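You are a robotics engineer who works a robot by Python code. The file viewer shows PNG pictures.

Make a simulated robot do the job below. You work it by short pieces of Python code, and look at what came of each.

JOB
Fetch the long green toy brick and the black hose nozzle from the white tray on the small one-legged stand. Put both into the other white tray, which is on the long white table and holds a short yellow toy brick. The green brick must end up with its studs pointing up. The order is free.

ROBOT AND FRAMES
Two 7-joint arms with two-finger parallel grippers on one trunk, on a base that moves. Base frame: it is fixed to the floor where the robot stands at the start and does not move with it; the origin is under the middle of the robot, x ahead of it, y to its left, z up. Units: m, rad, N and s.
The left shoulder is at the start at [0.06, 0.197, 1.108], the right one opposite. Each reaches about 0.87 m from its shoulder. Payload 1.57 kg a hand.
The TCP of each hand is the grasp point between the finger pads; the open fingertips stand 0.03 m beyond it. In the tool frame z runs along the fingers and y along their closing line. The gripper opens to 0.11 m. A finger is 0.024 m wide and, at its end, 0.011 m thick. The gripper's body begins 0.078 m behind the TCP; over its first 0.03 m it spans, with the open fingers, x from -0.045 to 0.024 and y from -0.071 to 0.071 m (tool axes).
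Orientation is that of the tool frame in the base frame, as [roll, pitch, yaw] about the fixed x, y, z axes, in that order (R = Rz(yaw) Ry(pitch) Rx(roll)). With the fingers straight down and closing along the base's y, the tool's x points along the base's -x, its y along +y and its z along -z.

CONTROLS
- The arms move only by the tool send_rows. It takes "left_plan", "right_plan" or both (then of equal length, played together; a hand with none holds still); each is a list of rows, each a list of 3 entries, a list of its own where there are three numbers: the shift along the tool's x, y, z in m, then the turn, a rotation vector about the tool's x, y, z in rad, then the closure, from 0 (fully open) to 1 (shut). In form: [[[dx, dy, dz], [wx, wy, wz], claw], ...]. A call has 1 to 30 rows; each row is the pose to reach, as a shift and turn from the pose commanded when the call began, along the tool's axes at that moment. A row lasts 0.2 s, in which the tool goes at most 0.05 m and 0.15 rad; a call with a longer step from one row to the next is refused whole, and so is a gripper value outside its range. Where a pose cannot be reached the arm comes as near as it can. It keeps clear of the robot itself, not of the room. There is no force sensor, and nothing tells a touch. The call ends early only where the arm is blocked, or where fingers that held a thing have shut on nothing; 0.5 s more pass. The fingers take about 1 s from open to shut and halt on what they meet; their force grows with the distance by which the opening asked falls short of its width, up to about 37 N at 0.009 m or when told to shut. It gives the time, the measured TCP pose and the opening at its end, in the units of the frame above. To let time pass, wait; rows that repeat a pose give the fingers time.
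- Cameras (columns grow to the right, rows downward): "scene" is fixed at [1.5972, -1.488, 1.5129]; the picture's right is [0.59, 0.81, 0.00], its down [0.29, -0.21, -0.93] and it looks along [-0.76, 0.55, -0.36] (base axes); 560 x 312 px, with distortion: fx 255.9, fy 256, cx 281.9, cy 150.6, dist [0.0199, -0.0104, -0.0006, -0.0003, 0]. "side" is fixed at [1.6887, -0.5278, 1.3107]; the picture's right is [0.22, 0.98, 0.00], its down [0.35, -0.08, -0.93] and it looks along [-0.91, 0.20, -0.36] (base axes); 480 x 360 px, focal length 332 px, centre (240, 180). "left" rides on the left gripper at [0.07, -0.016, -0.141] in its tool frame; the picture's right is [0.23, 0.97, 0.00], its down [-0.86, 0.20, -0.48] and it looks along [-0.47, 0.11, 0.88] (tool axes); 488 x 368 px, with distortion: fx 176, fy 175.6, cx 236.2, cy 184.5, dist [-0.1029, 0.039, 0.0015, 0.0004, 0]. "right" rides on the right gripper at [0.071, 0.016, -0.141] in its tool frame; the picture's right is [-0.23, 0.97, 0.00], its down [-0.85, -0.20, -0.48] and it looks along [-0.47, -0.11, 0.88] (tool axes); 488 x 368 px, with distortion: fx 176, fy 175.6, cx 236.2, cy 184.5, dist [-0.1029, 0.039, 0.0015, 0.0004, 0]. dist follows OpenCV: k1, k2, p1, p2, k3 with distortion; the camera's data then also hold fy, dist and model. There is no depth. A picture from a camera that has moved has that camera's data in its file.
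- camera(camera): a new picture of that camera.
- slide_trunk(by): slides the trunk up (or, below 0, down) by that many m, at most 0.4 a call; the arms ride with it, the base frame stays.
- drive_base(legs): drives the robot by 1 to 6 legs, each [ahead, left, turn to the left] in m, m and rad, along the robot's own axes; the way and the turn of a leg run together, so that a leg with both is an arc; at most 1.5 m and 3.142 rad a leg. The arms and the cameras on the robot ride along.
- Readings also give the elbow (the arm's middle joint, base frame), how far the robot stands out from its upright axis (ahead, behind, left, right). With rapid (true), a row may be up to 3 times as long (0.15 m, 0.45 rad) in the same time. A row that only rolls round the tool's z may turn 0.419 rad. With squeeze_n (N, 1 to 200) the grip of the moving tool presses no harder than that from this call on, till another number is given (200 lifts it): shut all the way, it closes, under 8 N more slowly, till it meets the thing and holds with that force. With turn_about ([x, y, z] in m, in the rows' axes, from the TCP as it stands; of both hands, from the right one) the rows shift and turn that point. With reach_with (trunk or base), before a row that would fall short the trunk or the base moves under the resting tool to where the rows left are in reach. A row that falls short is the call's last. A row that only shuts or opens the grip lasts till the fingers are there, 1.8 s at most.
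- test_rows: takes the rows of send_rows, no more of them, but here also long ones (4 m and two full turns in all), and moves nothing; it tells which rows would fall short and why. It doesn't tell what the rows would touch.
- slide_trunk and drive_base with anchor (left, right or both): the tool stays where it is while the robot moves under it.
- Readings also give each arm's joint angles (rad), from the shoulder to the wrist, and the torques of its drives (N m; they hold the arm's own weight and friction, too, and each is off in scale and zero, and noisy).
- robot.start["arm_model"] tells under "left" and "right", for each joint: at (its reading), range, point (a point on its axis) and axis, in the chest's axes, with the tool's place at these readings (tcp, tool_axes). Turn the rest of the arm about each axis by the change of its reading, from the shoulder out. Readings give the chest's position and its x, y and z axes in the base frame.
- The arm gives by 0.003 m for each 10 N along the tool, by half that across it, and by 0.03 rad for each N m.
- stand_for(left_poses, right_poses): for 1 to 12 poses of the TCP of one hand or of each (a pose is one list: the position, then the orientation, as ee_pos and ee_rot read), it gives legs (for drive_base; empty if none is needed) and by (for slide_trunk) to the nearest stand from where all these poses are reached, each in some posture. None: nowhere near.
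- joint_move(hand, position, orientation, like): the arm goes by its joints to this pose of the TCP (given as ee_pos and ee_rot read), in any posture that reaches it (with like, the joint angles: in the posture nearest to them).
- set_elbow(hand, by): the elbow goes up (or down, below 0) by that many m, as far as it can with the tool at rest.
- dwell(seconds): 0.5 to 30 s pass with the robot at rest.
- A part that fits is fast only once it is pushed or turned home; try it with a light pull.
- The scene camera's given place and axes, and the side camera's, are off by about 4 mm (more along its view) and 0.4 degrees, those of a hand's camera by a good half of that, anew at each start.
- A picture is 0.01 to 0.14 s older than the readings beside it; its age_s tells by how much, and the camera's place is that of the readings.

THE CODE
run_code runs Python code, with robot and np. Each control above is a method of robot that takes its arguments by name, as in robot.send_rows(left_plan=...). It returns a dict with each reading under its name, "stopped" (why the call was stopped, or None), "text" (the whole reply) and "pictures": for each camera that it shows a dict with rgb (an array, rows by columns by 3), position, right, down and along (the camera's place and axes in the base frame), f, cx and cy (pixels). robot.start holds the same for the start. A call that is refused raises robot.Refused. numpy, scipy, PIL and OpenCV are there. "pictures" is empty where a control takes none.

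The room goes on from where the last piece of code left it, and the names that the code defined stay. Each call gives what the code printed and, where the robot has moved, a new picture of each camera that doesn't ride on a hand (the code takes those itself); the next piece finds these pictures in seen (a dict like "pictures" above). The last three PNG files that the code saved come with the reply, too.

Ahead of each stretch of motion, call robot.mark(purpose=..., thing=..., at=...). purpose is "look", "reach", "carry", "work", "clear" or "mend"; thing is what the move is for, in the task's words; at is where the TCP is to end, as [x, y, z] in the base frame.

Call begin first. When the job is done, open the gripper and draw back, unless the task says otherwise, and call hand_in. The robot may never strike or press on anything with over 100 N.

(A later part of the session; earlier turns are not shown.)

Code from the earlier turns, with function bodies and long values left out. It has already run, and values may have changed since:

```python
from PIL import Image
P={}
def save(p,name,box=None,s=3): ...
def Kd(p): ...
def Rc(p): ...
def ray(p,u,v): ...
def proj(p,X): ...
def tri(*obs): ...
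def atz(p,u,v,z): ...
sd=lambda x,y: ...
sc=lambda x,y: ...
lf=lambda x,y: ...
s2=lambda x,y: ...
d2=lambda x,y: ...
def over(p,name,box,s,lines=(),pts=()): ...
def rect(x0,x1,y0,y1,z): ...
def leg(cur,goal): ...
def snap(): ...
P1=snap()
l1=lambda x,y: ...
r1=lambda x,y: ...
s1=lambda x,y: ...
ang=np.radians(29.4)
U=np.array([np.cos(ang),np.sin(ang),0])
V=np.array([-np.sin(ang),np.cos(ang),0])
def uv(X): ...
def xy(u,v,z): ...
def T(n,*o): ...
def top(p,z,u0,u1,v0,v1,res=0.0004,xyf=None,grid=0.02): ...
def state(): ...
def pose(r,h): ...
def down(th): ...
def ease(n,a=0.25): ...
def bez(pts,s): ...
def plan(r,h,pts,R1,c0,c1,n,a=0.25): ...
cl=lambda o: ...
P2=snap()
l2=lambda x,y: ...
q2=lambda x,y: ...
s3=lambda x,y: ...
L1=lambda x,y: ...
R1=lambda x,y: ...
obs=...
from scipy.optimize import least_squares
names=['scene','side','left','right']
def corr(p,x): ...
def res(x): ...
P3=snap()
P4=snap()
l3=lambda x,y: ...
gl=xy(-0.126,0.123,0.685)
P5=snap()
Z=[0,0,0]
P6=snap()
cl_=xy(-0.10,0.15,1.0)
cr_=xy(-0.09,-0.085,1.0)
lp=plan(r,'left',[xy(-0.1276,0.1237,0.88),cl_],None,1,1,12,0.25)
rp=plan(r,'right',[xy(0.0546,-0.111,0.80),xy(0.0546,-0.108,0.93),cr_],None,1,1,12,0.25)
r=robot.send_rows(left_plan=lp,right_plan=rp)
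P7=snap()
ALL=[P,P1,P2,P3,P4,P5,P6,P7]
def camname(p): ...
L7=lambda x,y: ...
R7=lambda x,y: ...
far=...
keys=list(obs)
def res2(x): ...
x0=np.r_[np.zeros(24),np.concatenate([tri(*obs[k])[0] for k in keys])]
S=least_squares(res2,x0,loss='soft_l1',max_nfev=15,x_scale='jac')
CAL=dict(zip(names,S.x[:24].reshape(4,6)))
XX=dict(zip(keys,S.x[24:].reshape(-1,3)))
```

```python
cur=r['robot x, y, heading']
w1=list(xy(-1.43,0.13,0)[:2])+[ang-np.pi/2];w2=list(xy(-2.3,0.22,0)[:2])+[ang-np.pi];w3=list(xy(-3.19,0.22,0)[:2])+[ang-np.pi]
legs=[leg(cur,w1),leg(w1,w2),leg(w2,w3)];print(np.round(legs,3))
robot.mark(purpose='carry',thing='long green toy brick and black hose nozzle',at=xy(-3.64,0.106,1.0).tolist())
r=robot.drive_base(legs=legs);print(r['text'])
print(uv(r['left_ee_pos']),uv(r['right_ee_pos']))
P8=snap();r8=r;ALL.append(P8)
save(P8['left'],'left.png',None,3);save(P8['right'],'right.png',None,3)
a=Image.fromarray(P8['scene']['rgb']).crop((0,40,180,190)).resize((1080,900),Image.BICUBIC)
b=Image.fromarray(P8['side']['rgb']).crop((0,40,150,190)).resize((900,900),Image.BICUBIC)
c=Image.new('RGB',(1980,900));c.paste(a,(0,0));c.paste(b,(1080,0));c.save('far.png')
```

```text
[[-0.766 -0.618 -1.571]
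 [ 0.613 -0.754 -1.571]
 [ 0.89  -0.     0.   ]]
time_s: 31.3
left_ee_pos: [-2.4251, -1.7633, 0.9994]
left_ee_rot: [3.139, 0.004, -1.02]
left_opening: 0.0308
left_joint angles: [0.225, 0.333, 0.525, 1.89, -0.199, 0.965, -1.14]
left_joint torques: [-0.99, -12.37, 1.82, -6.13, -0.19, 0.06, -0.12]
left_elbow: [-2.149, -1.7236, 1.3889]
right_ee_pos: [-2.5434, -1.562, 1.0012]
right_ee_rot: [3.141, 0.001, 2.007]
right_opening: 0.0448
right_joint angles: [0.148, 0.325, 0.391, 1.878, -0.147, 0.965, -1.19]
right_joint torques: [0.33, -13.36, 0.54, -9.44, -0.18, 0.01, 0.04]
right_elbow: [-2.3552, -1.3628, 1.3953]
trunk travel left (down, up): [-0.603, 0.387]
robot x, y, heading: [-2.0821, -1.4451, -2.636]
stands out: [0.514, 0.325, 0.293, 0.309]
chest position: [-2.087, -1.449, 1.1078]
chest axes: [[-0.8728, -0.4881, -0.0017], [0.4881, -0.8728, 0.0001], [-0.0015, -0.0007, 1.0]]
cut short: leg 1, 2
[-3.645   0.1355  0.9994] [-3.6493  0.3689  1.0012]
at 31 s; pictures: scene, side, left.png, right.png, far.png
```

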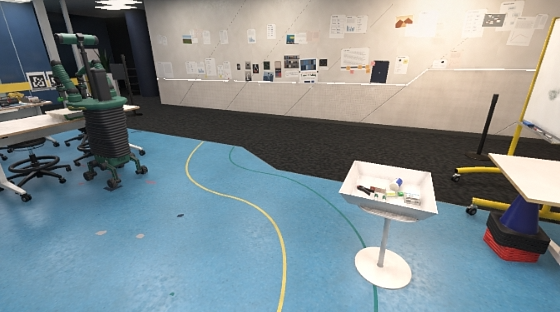

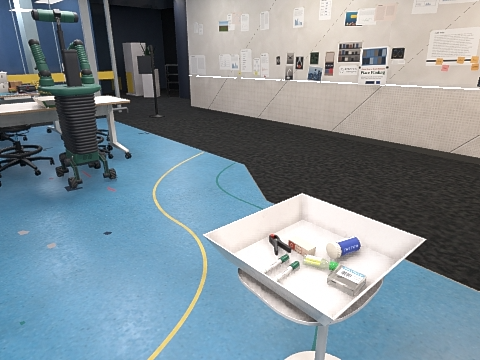

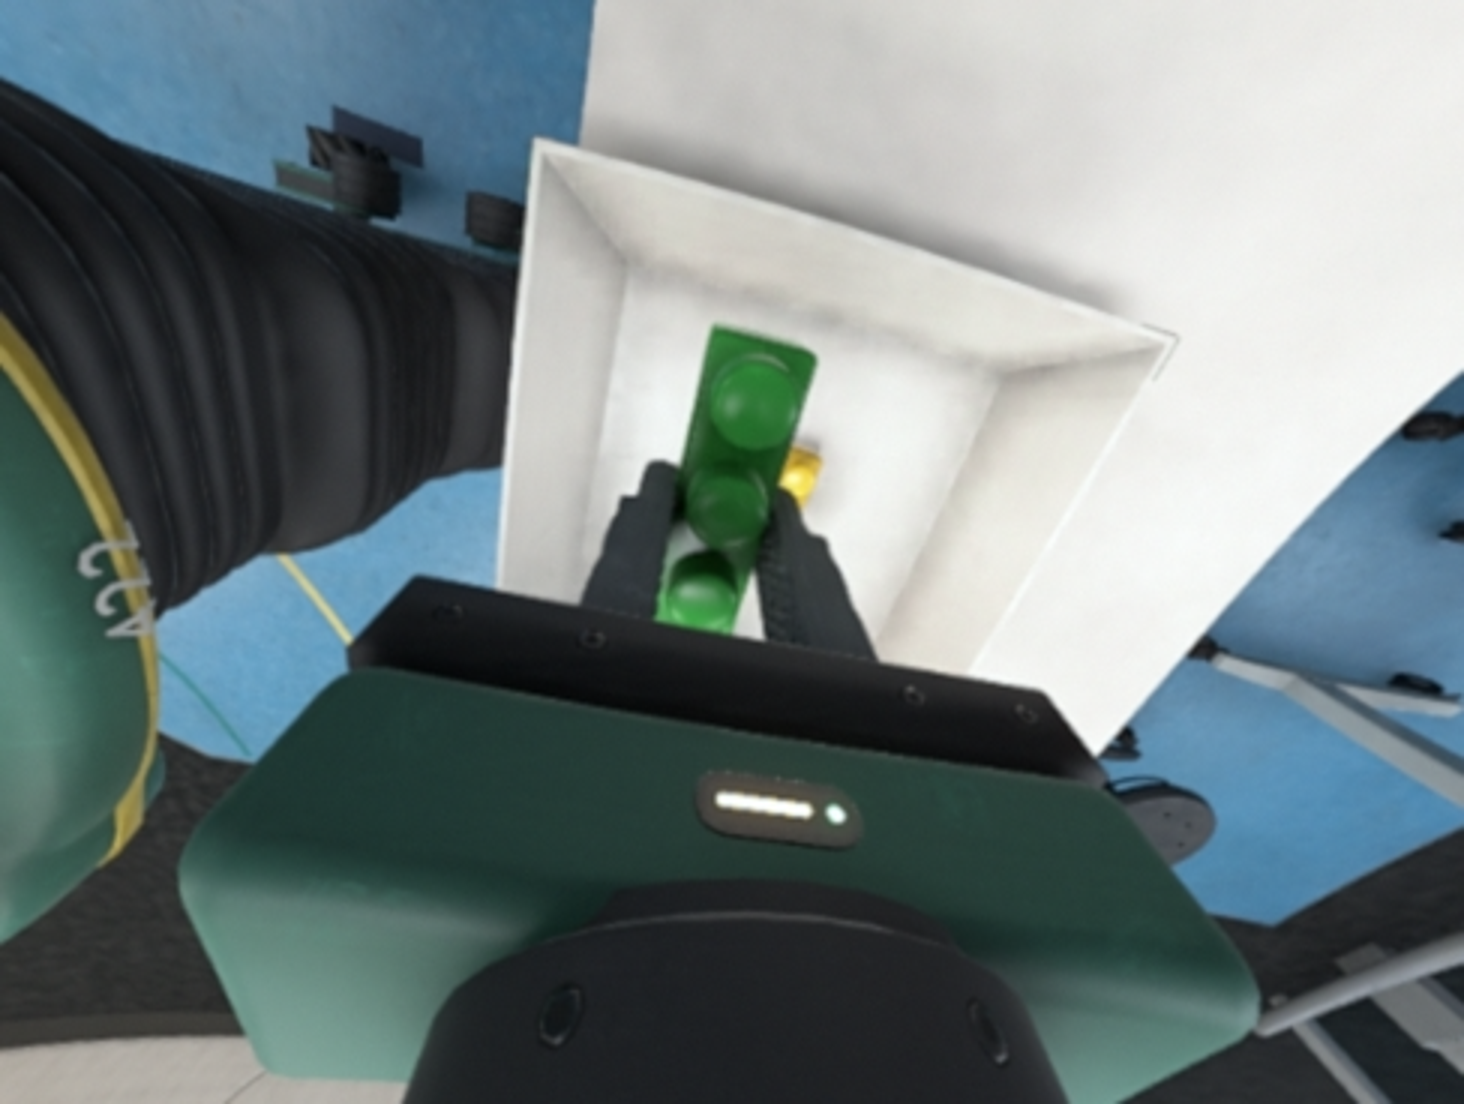

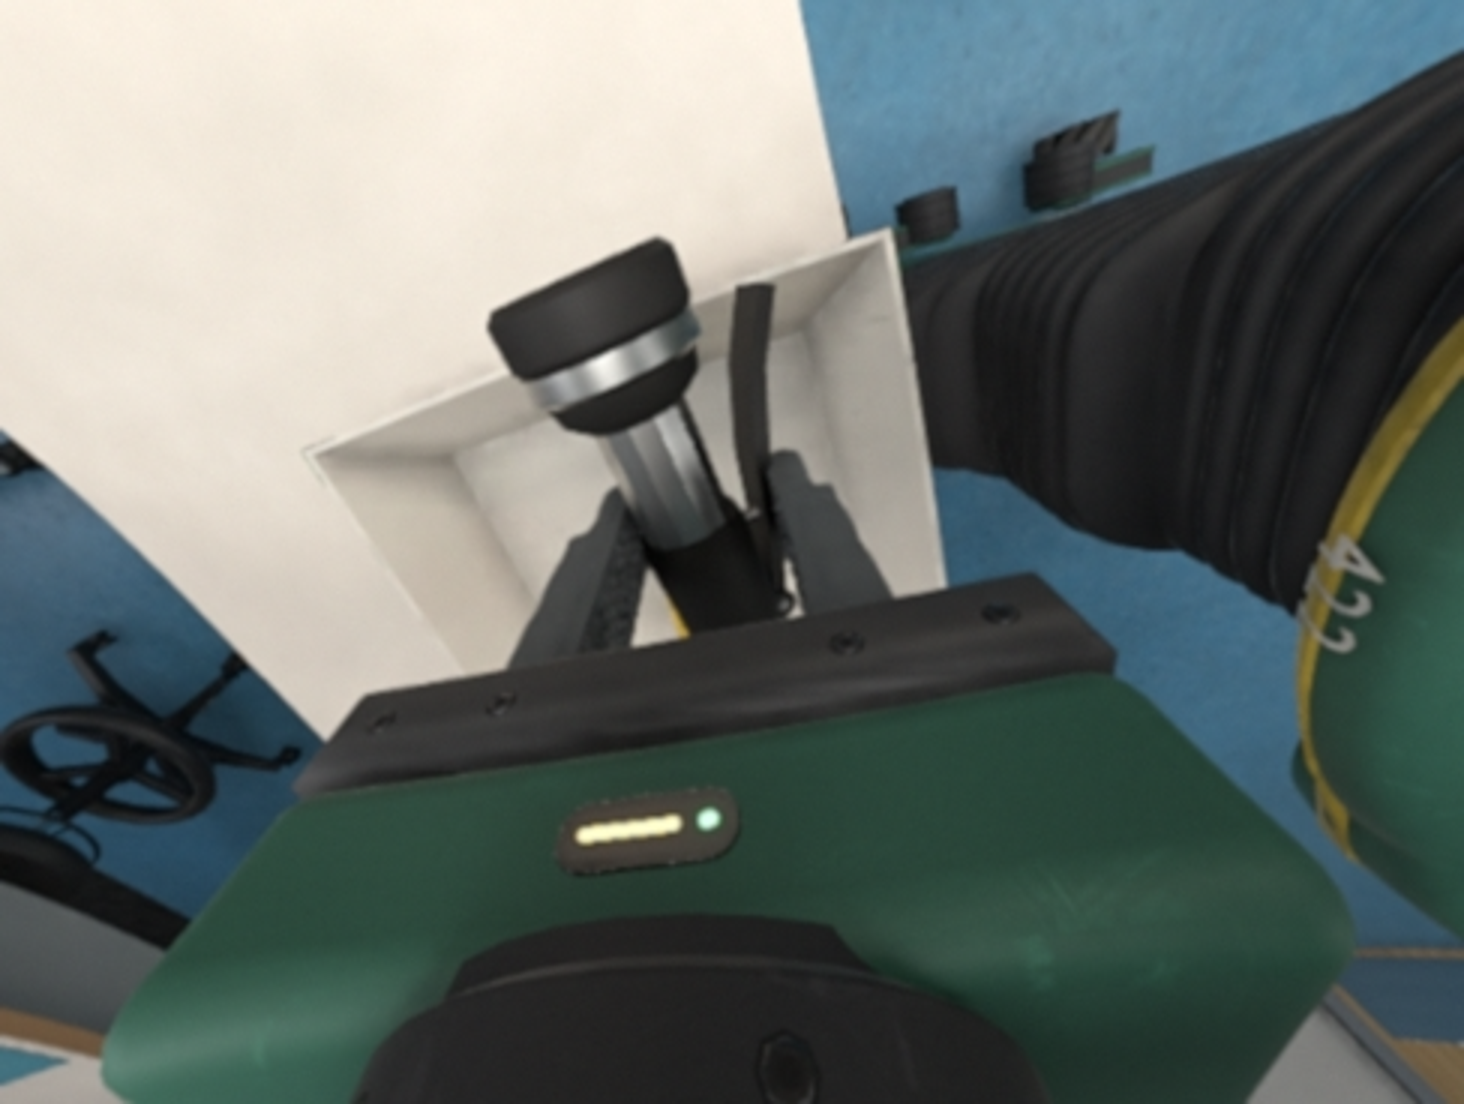

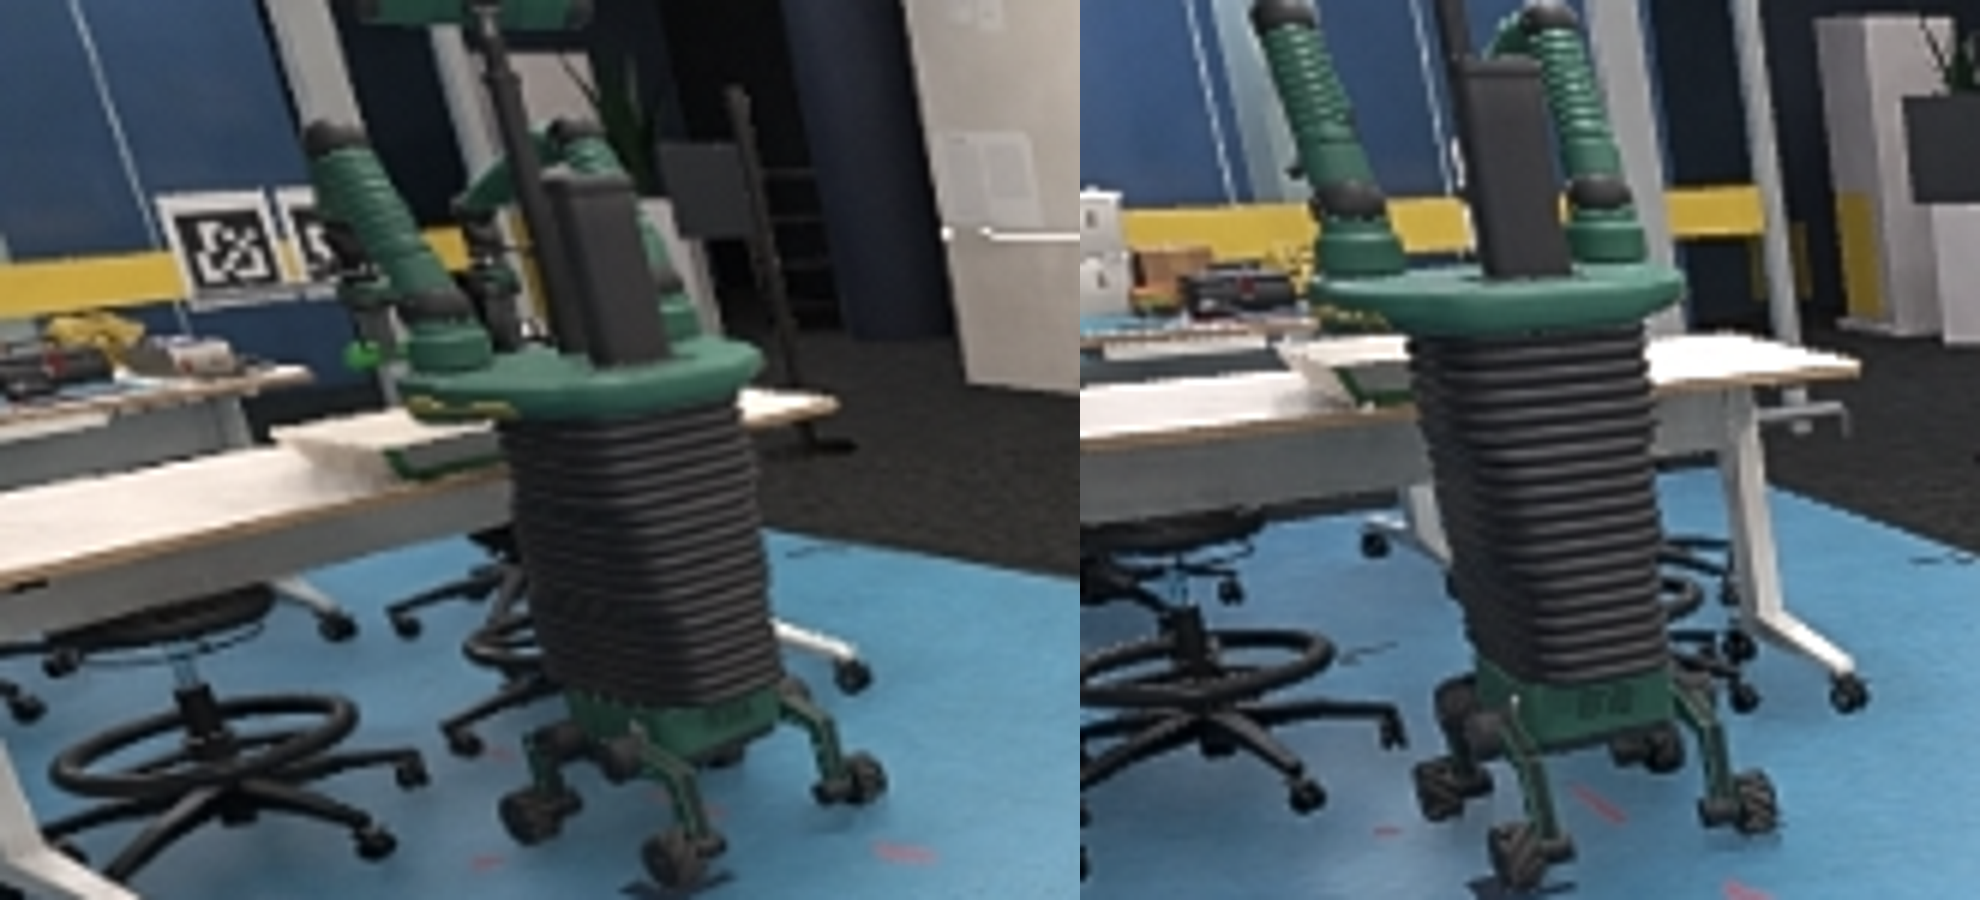

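```python
O2=xy(-3.715,0.22,0)
def ab(X): X=np.array(X)-O2; return np.array([-X@U,-X@V,X[2]]).round(4)
def xy2(a,b,z): return O2-a*U-b*V+np.array([0,0,z])
pl8=corr(P8['left'],CAL['left']);pr8=corr(P8['right'],CAL['right'])
L8=lambda x,y:(pl8,x/3-.5,y/3-.5);R8=lambda x,y:(pr8,x/3-.5,y/3-.5)
for z in (.815,.825,.835):
    print('rim',[ab(atz(*o,z)) for o in (L8(534,137),L8(1180,337),R8(892,227),R8(303,451))])
for z in (.74,.75,.76):
    print('floor',[ab(atz(*o,z)) for o in (L8(627,260),L8(1001,375),R8(805,331),R8(453,455))])
print('yellow',ab(atz(*L8(824,455),.773)),ab(atz(*L8(795,480),.79)),ab(atz(*R8(675,625),.773)))
print(ab(r['left_ee_pos']),ab(r['right_ee_pos']))
top(pl8,.75,-.25,.25,-.28,.28,.0005,xy2).save('left.png');top(pr8,.75,-.25,.25,-.28,.28,.0005,xy2).save('right.png')
```

```text
rim [array([-0.1975,  0.1982,  0.815 ]), array([0.1927, 0.2064, 0.815 ]), array([-0.191 , -0.2129,  0.815 ]), array([ 0.1995, -0.2056,  0.815 ])]
rim [array([-0.1943,  0.197 ,  0.825 ]), array([0.1839, 0.205 , 0.825 ]), array([-0.1878, -0.2131,  0.825 ]), array([ 0.1906, -0.2061,  0.825 ])]
rim [array([-0.1911,  0.1958,  0.835 ]), array([0.1753, 0.2035, 0.835 ]), array([-0.1847, -0.2132,  0.835 ]), array([ 0.1818, -0.2065,  0.835 ])]
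floor [array([-0.1495,  0.1518,  0.74  ]), array([0.1384, 0.1527, 0.74  ]), array([-0.1429, -0.163 ,  0.74  ]), array([ 0.1461, -0.1586,  0.74  ])]
floor [array([-0.1481,  0.1519,  0.75  ]), array([0.1327, 0.1528, 0.75  ]), array([-0.1415, -0.1644,  0.75  ]), array([ 0.1402, -0.1601,  0.75  ])]
floor [array([-0.1467,  0.1521,  0.76  ]), array([0.127 , 0.1529, 0.76  ]), array([-0.1402, -0.1658,  0.76  ]), array([ 0.1344, -0.1616,  0.76  ])]
yellow [0.0199 0.0636 0.773 ] [0.0013 0.0449 0.79  ] [0.0207 0.0305 0.773 ]
[-0.07    0.0845  0.9994] [-0.0657 -0.1489  1.0012]
at 31 s; pictures: left.png, right.png
```

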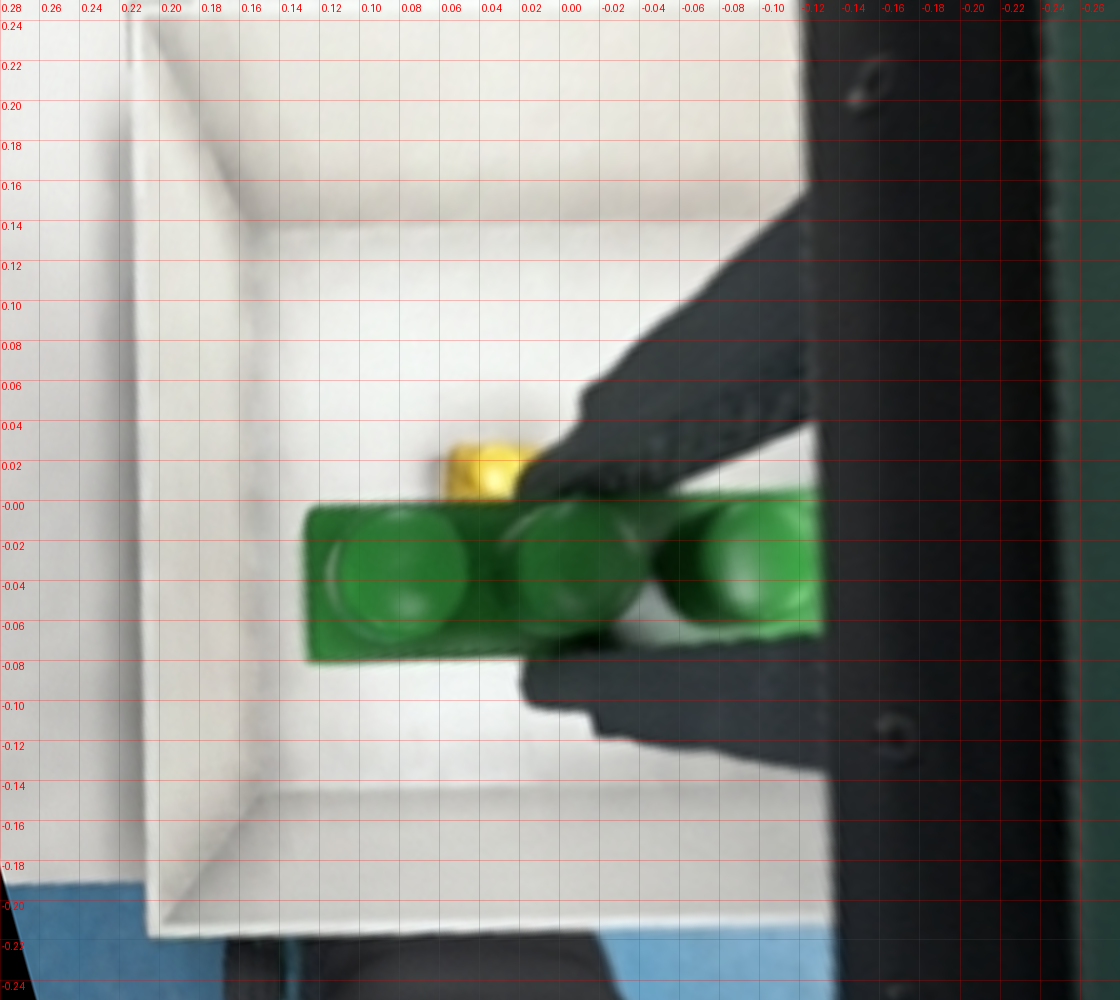

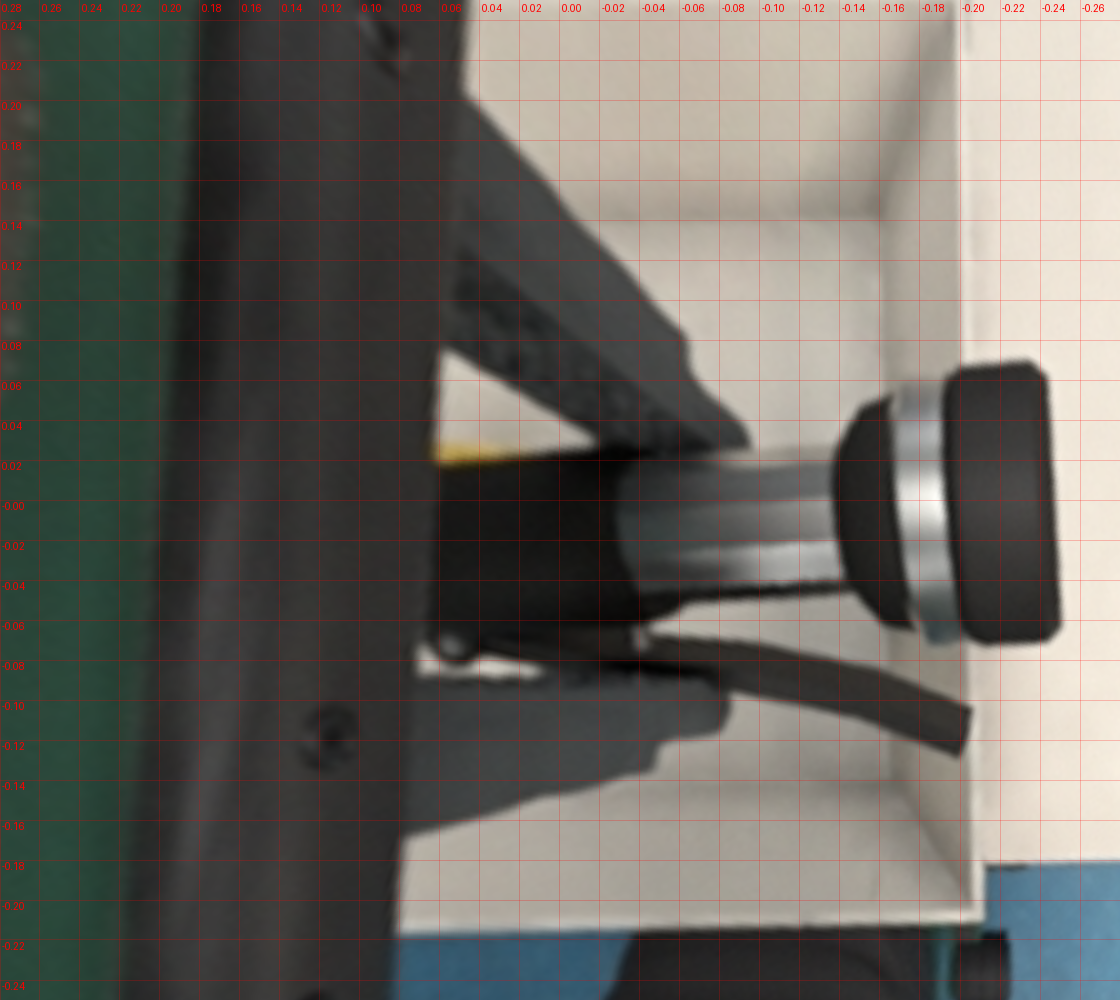

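```python
hd=ang-np.pi+0.02
pL=xy2(-0.075,0.065,0.85);pR=xy2(0.075,-0.06,0.85)
lp=plan(r,'left',[xy2(-0.075,0.065,0.93),pL],down(hd-np.pi/2),1,1,8,0.3)
rp=plan(r,'right',[xy2(0.075,-0.06,0.95),pR],None,1,1,8,0.3)
t=robot.test_rows(left_plan=lp,right_plan=rp);print(t['text'])
assert 'every row is in reach' in t['text']
robot.mark(purpose='carry',thing='long green toy brick and black hose nozzle',at=pL.tolist())
r=robot.send_rows(left_plan=lp,right_plan=rp);print(r['text'])
print(ab(r['left_ee_pos']),ab(r['right_ee_pos']))
P9=snap();r9=r;ALL.append(P9)
save(P9['left'],'left.png',None,3);save(P9['right'],'right.png',None,3)
```

```text
every row is in reach
time_s: 33.3
left_ee_pos: [-2.4309, -1.7441, 0.8513]
left_ee_rot: [3.141, 0.0, -1.034]
left_opening: 0.0308
left_joint angles: [0.038, 0.649, 0.377, 1.983, -0.421, 0.583, -0.922]
left_joint torques: [-0.24, -15.89, 2.22, -3.96, -0.12, -0.02, -0.13]
left_elbow: [-2.2316, -1.7478, 1.337]
right_ee_pos: [-2.6232, -1.7092, 0.8492]
right_ee_rot: [3.139, 0.0, 2.007]
right_opening: 0.0446
right_joint angles: [-0.131, 1.04, 0.304, 1.154, -0.314, 0.99, -1.033]
right_joint torques: [0.57, -22.75, 2.27, -8.88, 0.02, 0.1, 0.0]
right_elbow: [-2.4563, -1.4819, 1.2349]
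left joints allow a turn about the tool's z of: [2.618, -2.793]
right joints allow a turn about the tool's z of: [3.316, -2.269]
trunk travel left (down, up): [-0.603, 0.387]
robot x, y, heading: [-2.0819, -1.445, -2.636]
stands out: [0.655, 0.324, 0.293, 0.309]
chest position: [-2.0875, -1.449, 1.1075]
chest axes: [[-0.8727, -0.4882, -0.0031], [0.4882, -0.8727, -0.0003], [-0.0026, -0.0017, 1.0]]
[-0.0744  0.0649  0.8513] [ 0.076  -0.0599  0.8492]
at 33 s; pictures: scene, side, left.png, right.png
```

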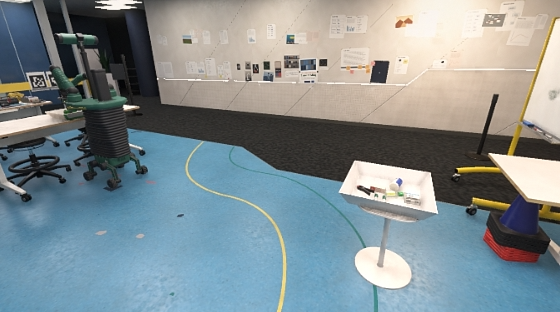

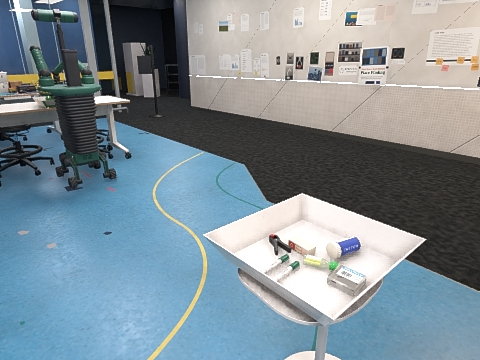

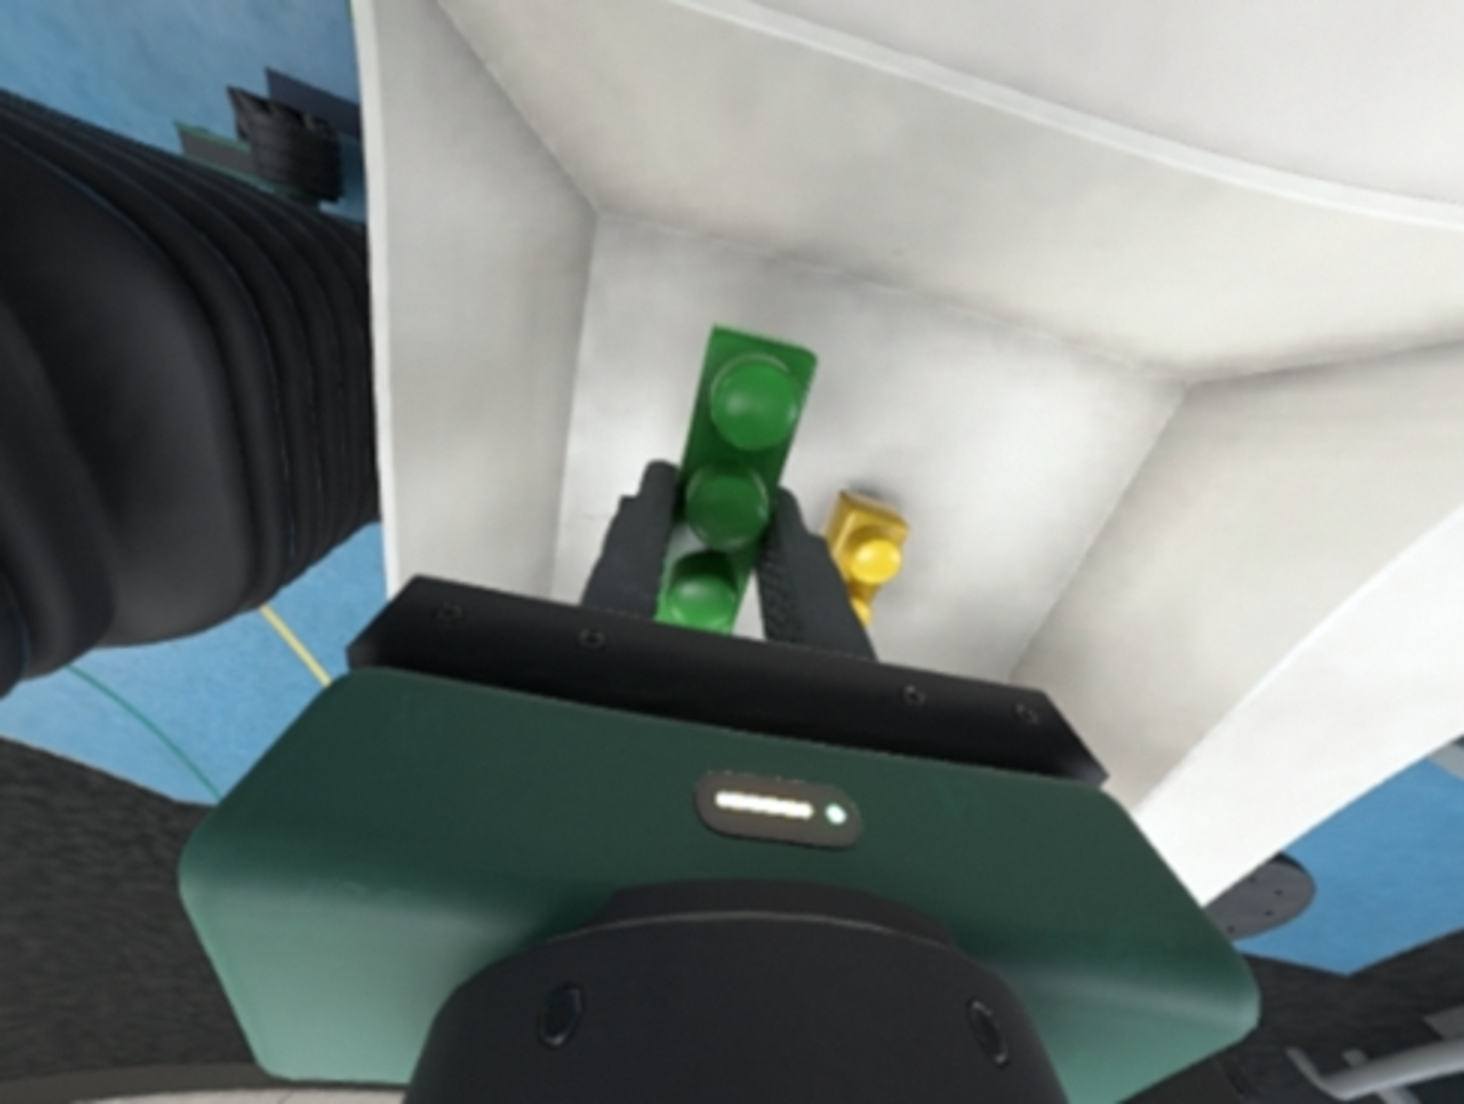

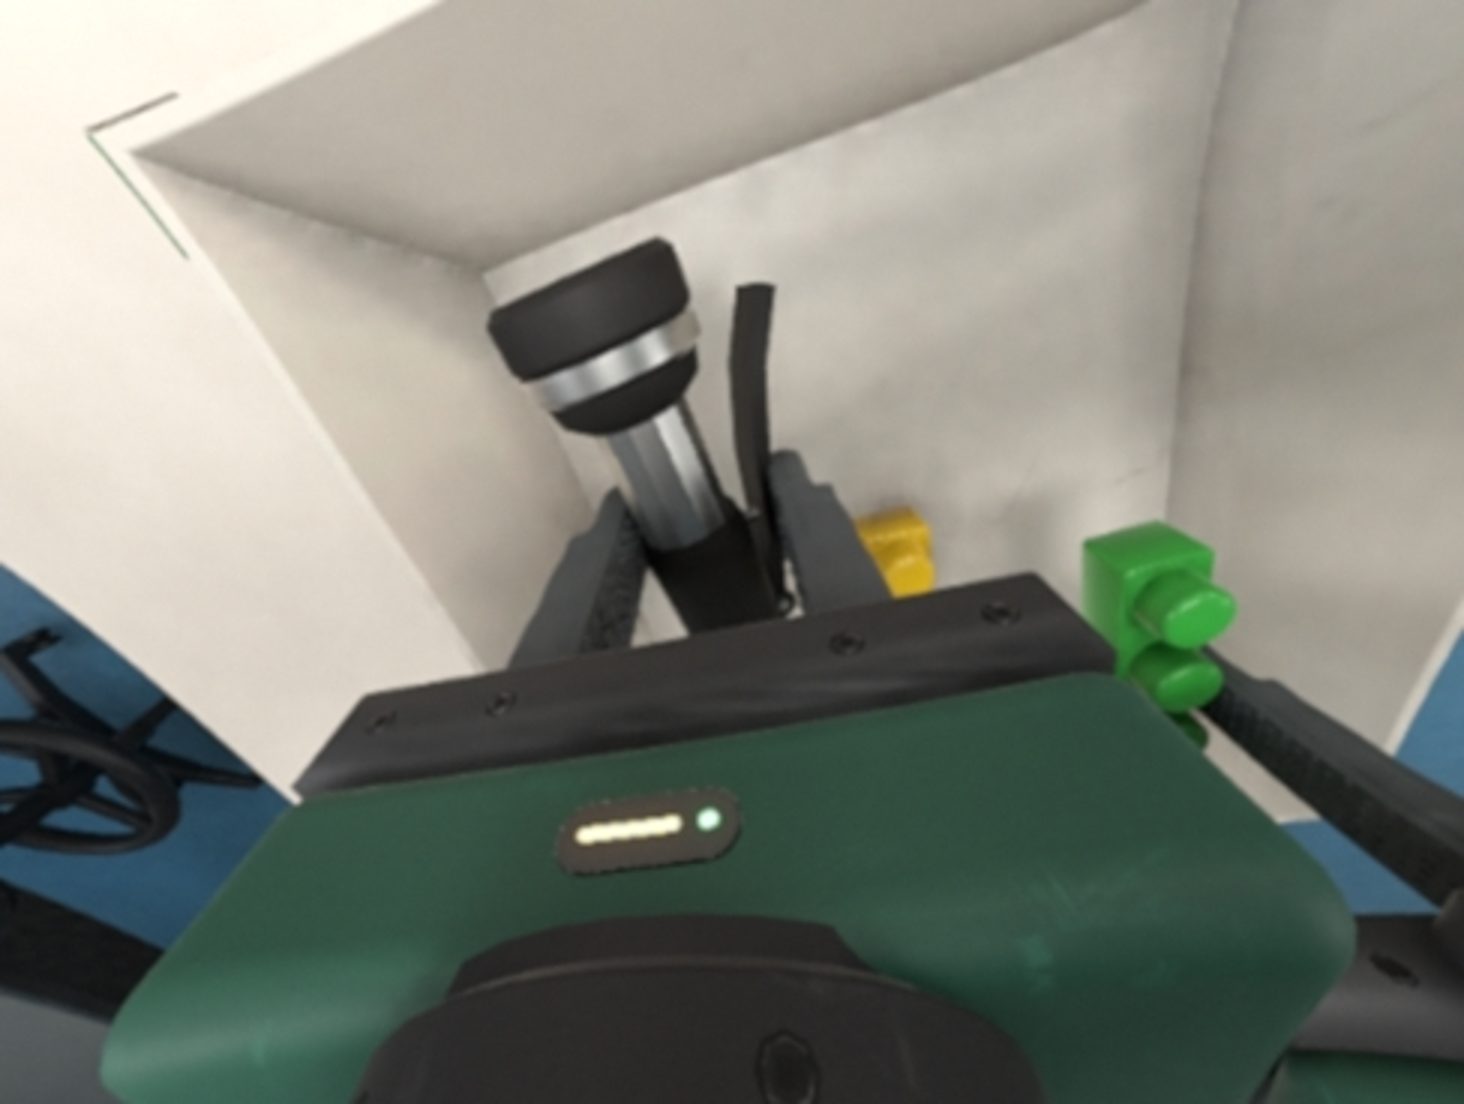

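```python
pl9=corr(P9['left'],CAL['left']);pr9=corr(P9['right'],CAL['right'])
L9=lambda x,y:(pl9,x/3-.5,y/3-.5);R9=lambda x,y:(pr9,x/3-.5,y/3-.5)
def T2(n,*o):
    X,e=tri(*o);print(n,ab(X),e)
T2('nl',L8(627,260),L9(598,211))
T2('fl',L8(1001,375),L9(1187,385))
T2('fr',R8(453,455),R9(482,273))
T2('rim fr',R8(303,451),R9(88,131))
T2('ystud1',L8(795,480),L9(877,562))
T2('ystud2',R9(910,574),L9(850,610))
T2('scratch',R9(1150,468),L9(585,518))
# near floor edge seen by both hands
for z in (.74,.745,.75,.755,.76):
    print(z,'near',[ab(atz(*o,z))[:2] for o in (L9(598,211),L9(566,460),L9(552,590),R9(1168,500),R9(1186,320),R9(1232,20))],'yel',ab(atz(*L9(877,562),z+.0395))[:2],ab(atz(*R9(910,574),z+.0395))[:2])
top(pl9,.75,-.2,.2,-.22,.22,.0004,xy2).save('left.png');top(pr9,.75,-.2,.2,-.22,.22,.0004,xy2).save('right.png')
a=np.concatenate([P6['right']['rgb'][60:230,150:310],P9['right']['rgb'][60:230,150:310]],1);b=np.concatenate([P6['left']['rgb'][60:230,160:320],P9['left']['rgb'][60:230,160:320]],1)
save(np.concatenate([a,b]),'cmp.png',None,3.5)
```

```text
nl [-0.1541  0.1522  0.7001] [0.0014, 0.0014]
fl [0.1283 0.1534 0.7575] [0.0006, 0.0006]
fr [ 0.1437 -0.1596  0.7449] [0.0005, 0.0005]
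rim fr [ 0.1905 -0.2062  0.8272] [0.0014, 0.0014]
ystud1 [-0.0029  0.0526  0.8093] [0.0017, 0.0017]
ystud2 [0.0039 0.0159 0.7877] [0.0026, 0.0026]
scratch [-0.1291  0.0143  0.7537] [0.003, 0.003]
0.74 near [array([-0.1448,  0.1509]), array([-0.1425,  0.0388]), array([-0.1406, -0.0404]), array([-0.1549,  0.0443]), array([-0.1533, -0.0503]), array([-0.1503, -0.151 ])] yel [0.0126 0.0407] [-0.0002  0.0201]
0.745 near [array([-0.1438,  0.1507]), array([-0.1415,  0.0408]), array([-0.1397, -0.0369]), array([-0.1507,  0.0409]), array([-0.1491, -0.0519]), array([-0.1463, -0.1506])] yel [0.01  0.043] [0.001  0.0166]
0.75 near [array([-0.1428,  0.1503]), array([-0.1405,  0.0427]), array([-0.1387, -0.0334]), array([-0.1466,  0.0374]), array([-0.1451, -0.0534]), array([-0.1423, -0.1501])] yel [0.0076 0.0452] [0.0022 0.013 ]
0.755 near [array([-0.1418,  0.1501]), array([-0.1395,  0.0446]), array([-0.1378, -0.0299]), array([-0.1424,  0.034 ]), array([-0.1409, -0.055 ]), array([-0.1382, -0.1497])] yel [0.0051 0.0475] [0.0035 0.0096]
0.76 near [array([-0.1409,  0.1498]), array([-0.1385,  0.0466]), array([-0.1368, -0.0264]), array([-0.1383,  0.0306]), array([-0.1368, -0.0565]), array([-0.1341, -0.1492])] yel [0.0026 0.0498] [0.0048 0.006 ]
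at 33 s; pictures: left.png, right.png, cmp.png
```

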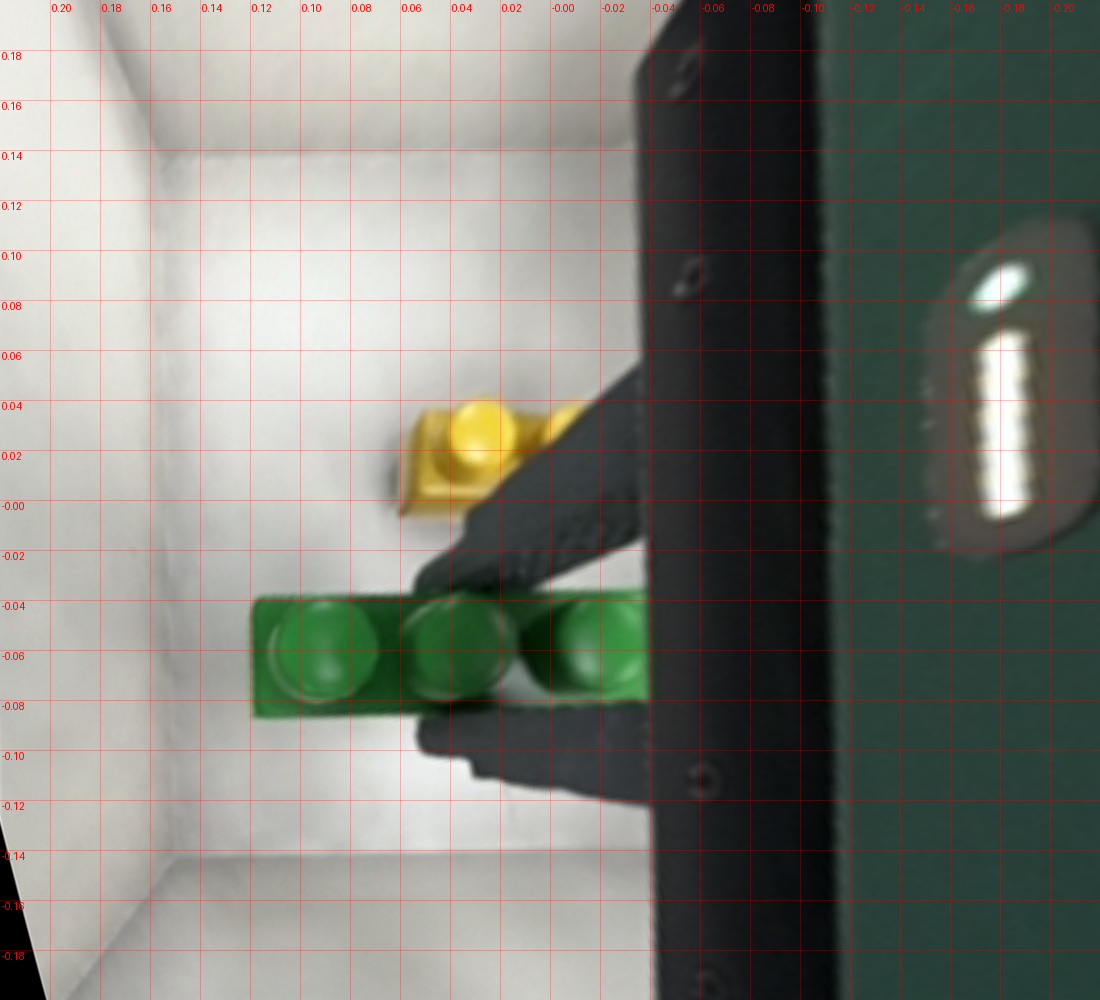

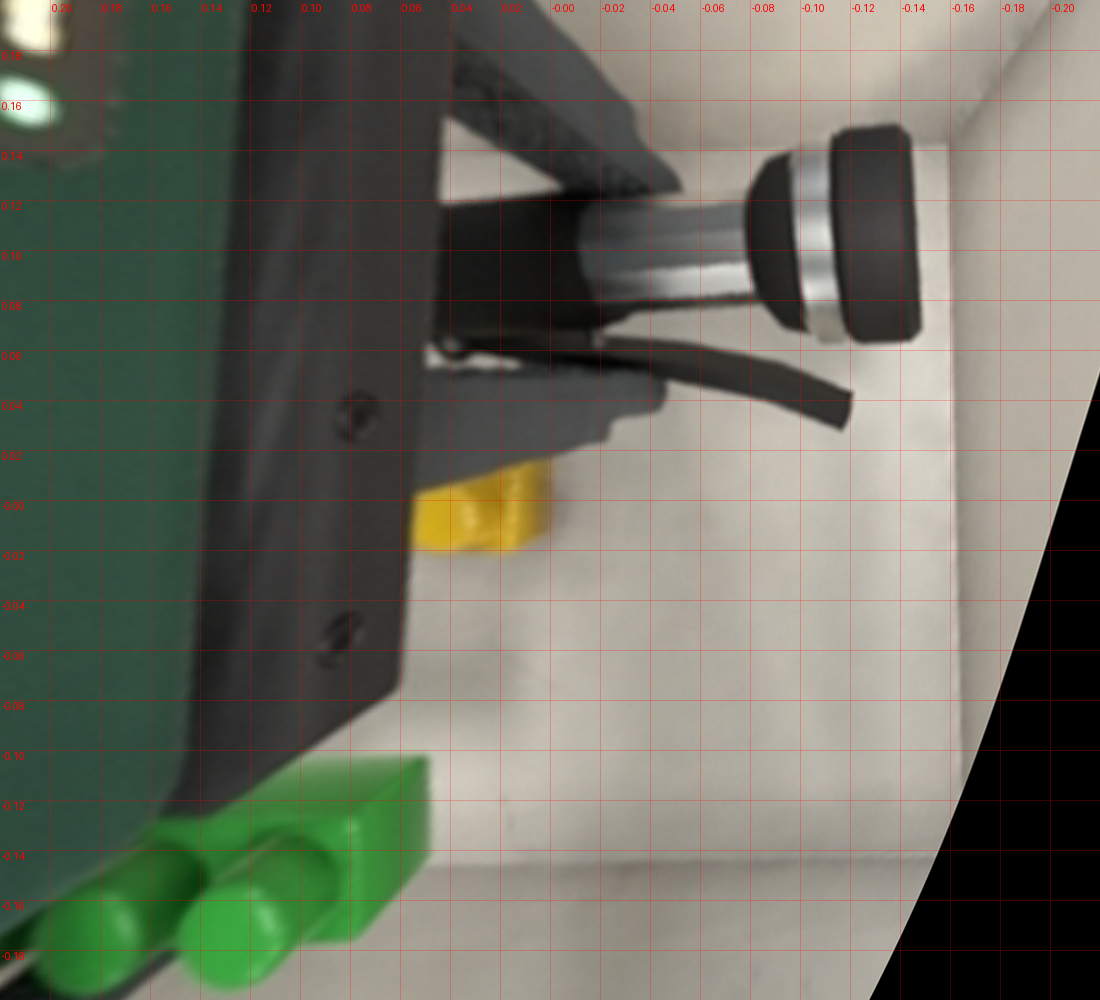

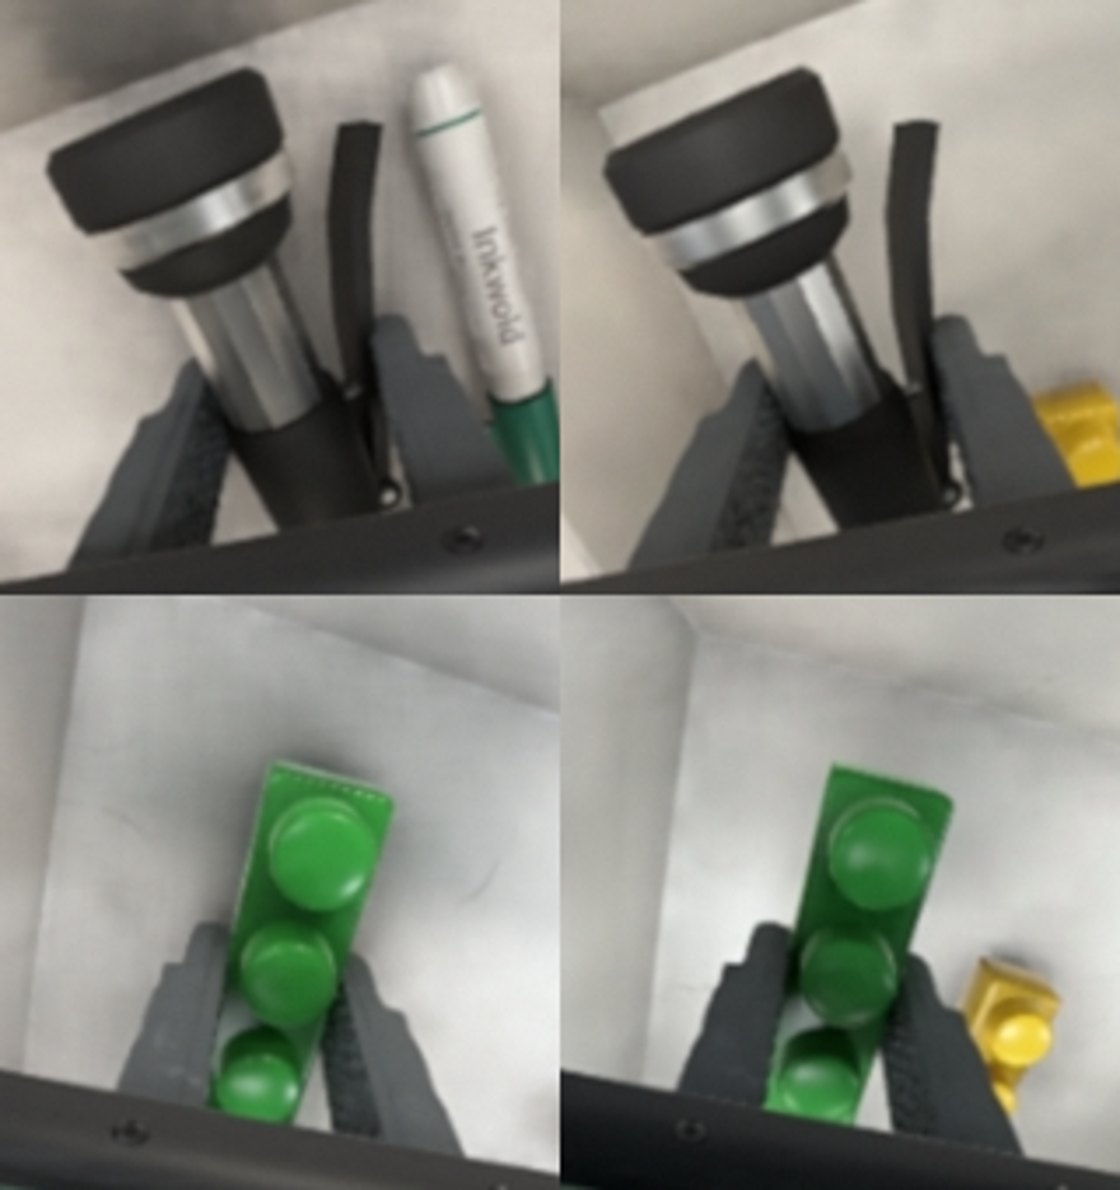

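```python
f3=lambda p:(lambda x,y:(p,x/3-.5,y/3-.5))
a8,b8,a9,b9=f3(P8['left']),f3(P8['right']),f3(P9['left']),f3(P9['right'])
for k in far: obs.pop(k,None)
new={'t_nl':[a8(627,260),a9(598,211)],'t_fl':[a8(1001,375),a9(1187,385)],'t_fr':[b8(453,455),b9(482,273)],'t_sc':[b9(1150,468),a9(585,518)],
'y1':[a8(797,481),a9(877,562)],'y2':[b9(910,574),a9(850,610)],'rimfr':[b8(303,451),b9(88,131)],
'g4':[a9(756,406)],'g3':[a9(727,511)],'g2':[a9(700,604),b9(1190,683)],'g1':[b9(1200,615)]}
obs.update(new);keys=list(obs)
p0,R0=pose(r9,'left')
def init(k):
    if k in('g1','g2','g3','g4'): return p0+R0.apply([(int(k[1])-2.5)*.032,0,-.004])
    return tri(*obs[k])[0]
def res3(x):
    X=dict(zip(keys,x[24:].reshape(-1,3)));cs=x[:24].reshape(4,6);zf=X['t_fr'][2]
    e=[(X[k][2]-zf)/.0005 for k in('t_nl','t_fl','t_sc')]
    e+=[(X['y1'][2]-X['y2'][2])/.0005,(np.linalg.norm(X['y1']-X['y2'])-.032)/.0007,(X['y1'][2]-zf-.0395)/.002]
    for i in (1,2,3): e+=list((X['g%d'%(i+1)]-X['g%d'%i]-R0.apply([.032,0,0]))/.0005)
    e+=list((X['g4']-init('g4'))/.003)
    e+=[(X['floorA'][2]-X['floorC'][2])/.0005]
    return np.r_[res(x),e]
x0=np.r_[np.concatenate([CAL[n] for n in names]),np.concatenate([init(k) for k in keys])]
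S=least_squares(res3,x0,loss='soft_l1',max_nfev=25,x_scale='jac');print(S.cost,np.std(S.fun))
print(S.x[:24].reshape(4,6).round(4))
XX=dict(zip(keys,S.x[24:].reshape(-1,3)))
for k in ['floorA','floorC','stud4']: print(k,uv(XX[k]))
for k in new: print(k,ab(XX[k]))
print(ab(init('g1')),ab(atz(*R9(1200,615),init('g1')[2])),ab(init('g4')),ab(atz(*L9(756,406),init('g4')[2])))
```

```text
62.41923436515917 0.957648142091439
[[-0.0004  0.0006  0.0009 -0.0039 -0.0003  0.0036]
 [ 0.      0.0024 -0.0005 -0.0022  0.0027  0.0023]
 [-0.0039 -0.0007 -0.0065  0.0003  0.0051  0.0042]
 [ 0.0013  0.0005  0.0007 -0.0011  0.0017 -0.0005]]
floorA [-0.2012  0.2168  0.6501]
floorC [ 0.1971 -0.1999  0.6502]
stud4 [-0.0584  0.1867  0.6891]
t_nl [-0.1443  0.1503  0.7527]
t_fl [0.1341 0.1539 0.7528]
t_fr [ 0.1409 -0.1588  0.7527]
t_sc [-0.1311  0.014   0.7529]
y1 [0.0062 0.0446 0.7905]
y2 [0.0032 0.0133 0.7903]
rimfr [ 0.1926 -0.2067  0.8264]
g4 [-0.0758  0.1099  0.8555]
g3 [-0.0753  0.0781  0.8555]
g2 [-0.0751  0.0455  0.8556]
g1 [-0.0744  0.0134  0.8555]
[-0.0732  0.0169  0.8553] [-0.0754  0.0133  0.8553] [-0.0755  0.1129  0.8553] [-0.074   0.1104  0.8553]
at 33 s; pictures: none, as the robot has not moved
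```

```python
pL=xy2(-0.0744,0.065,0.7875);pR=xy2(0.076,-0.06,0.786)
lp=plan(r,'left',[pL],None,1,1,6,0.5)
rp=plan(r,'right',[pR],None,1,1,6,0.5)
robot.mark(purpose='carry',thing='long green toy brick and black hose nozzle',at=pL.tolist())
r=robot.send_rows(left_plan=lp,right_plan=rp);print(r['text'])
print(ab(r['left_ee_pos']),ab(r['right_ee_pos']))
P10=snap();r10=r;ALL.append(P10)
save(P10['left'],'left.png',None,3);save(P10['right'],'right.png',None,3)
```

```text
time_s: 34.9
left_ee_pos: [-2.4311, -1.7444, 0.7843]
left_ee_rot: [-3.141, -0.001, -1.038]
left_opening: 0.0308
left_joint angles: [-0.038, 0.808, 0.281, 1.957, -0.496, 0.44, -0.859]
left_joint torques: [-0.63, -17.05, 2.27, -2.52, -0.09, 0.1, -0.13]
left_elbow: [-2.2661, -1.7532, 1.2967]
right_ee_pos: [-2.6238, -1.7079, 0.7852]
right_ee_rot: [3.139, 0.001, 2.007]
right_opening: 0.0446
right_joint angles: [-0.147, 1.171, 0.281, 1.112, -0.332, 0.899, -1.028]
right_joint torques: [0.29, -23.99, 1.75, -8.03, -0.19, 0.0, 0.09]
right_elbow: [-2.4632, -1.4979, 1.1983]
left joints allow a turn about the tool's z of: [2.618, -2.618]
right joints allow a turn about the tool's z of: [2.967, -2.269]
trunk travel left (down, up): [-0.603, 0.387]
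robot x, y, heading: [-2.0818, -1.445, -2.636]
stands out: [0.656, 0.324, 0.293, 0.309]
chest position: [-2.0876, -1.449, 1.1075]
chest axes: [[-0.8728, -0.4882, -0.0032], [0.4882, -0.8728, -0.0002], [-0.0027, -0.0017, 1.0]]
[-0.074   0.0651  0.7843] [ 0.0759 -0.0613  0.7852]
at 35 s; pictures: scene, side, left.png, right.png
```

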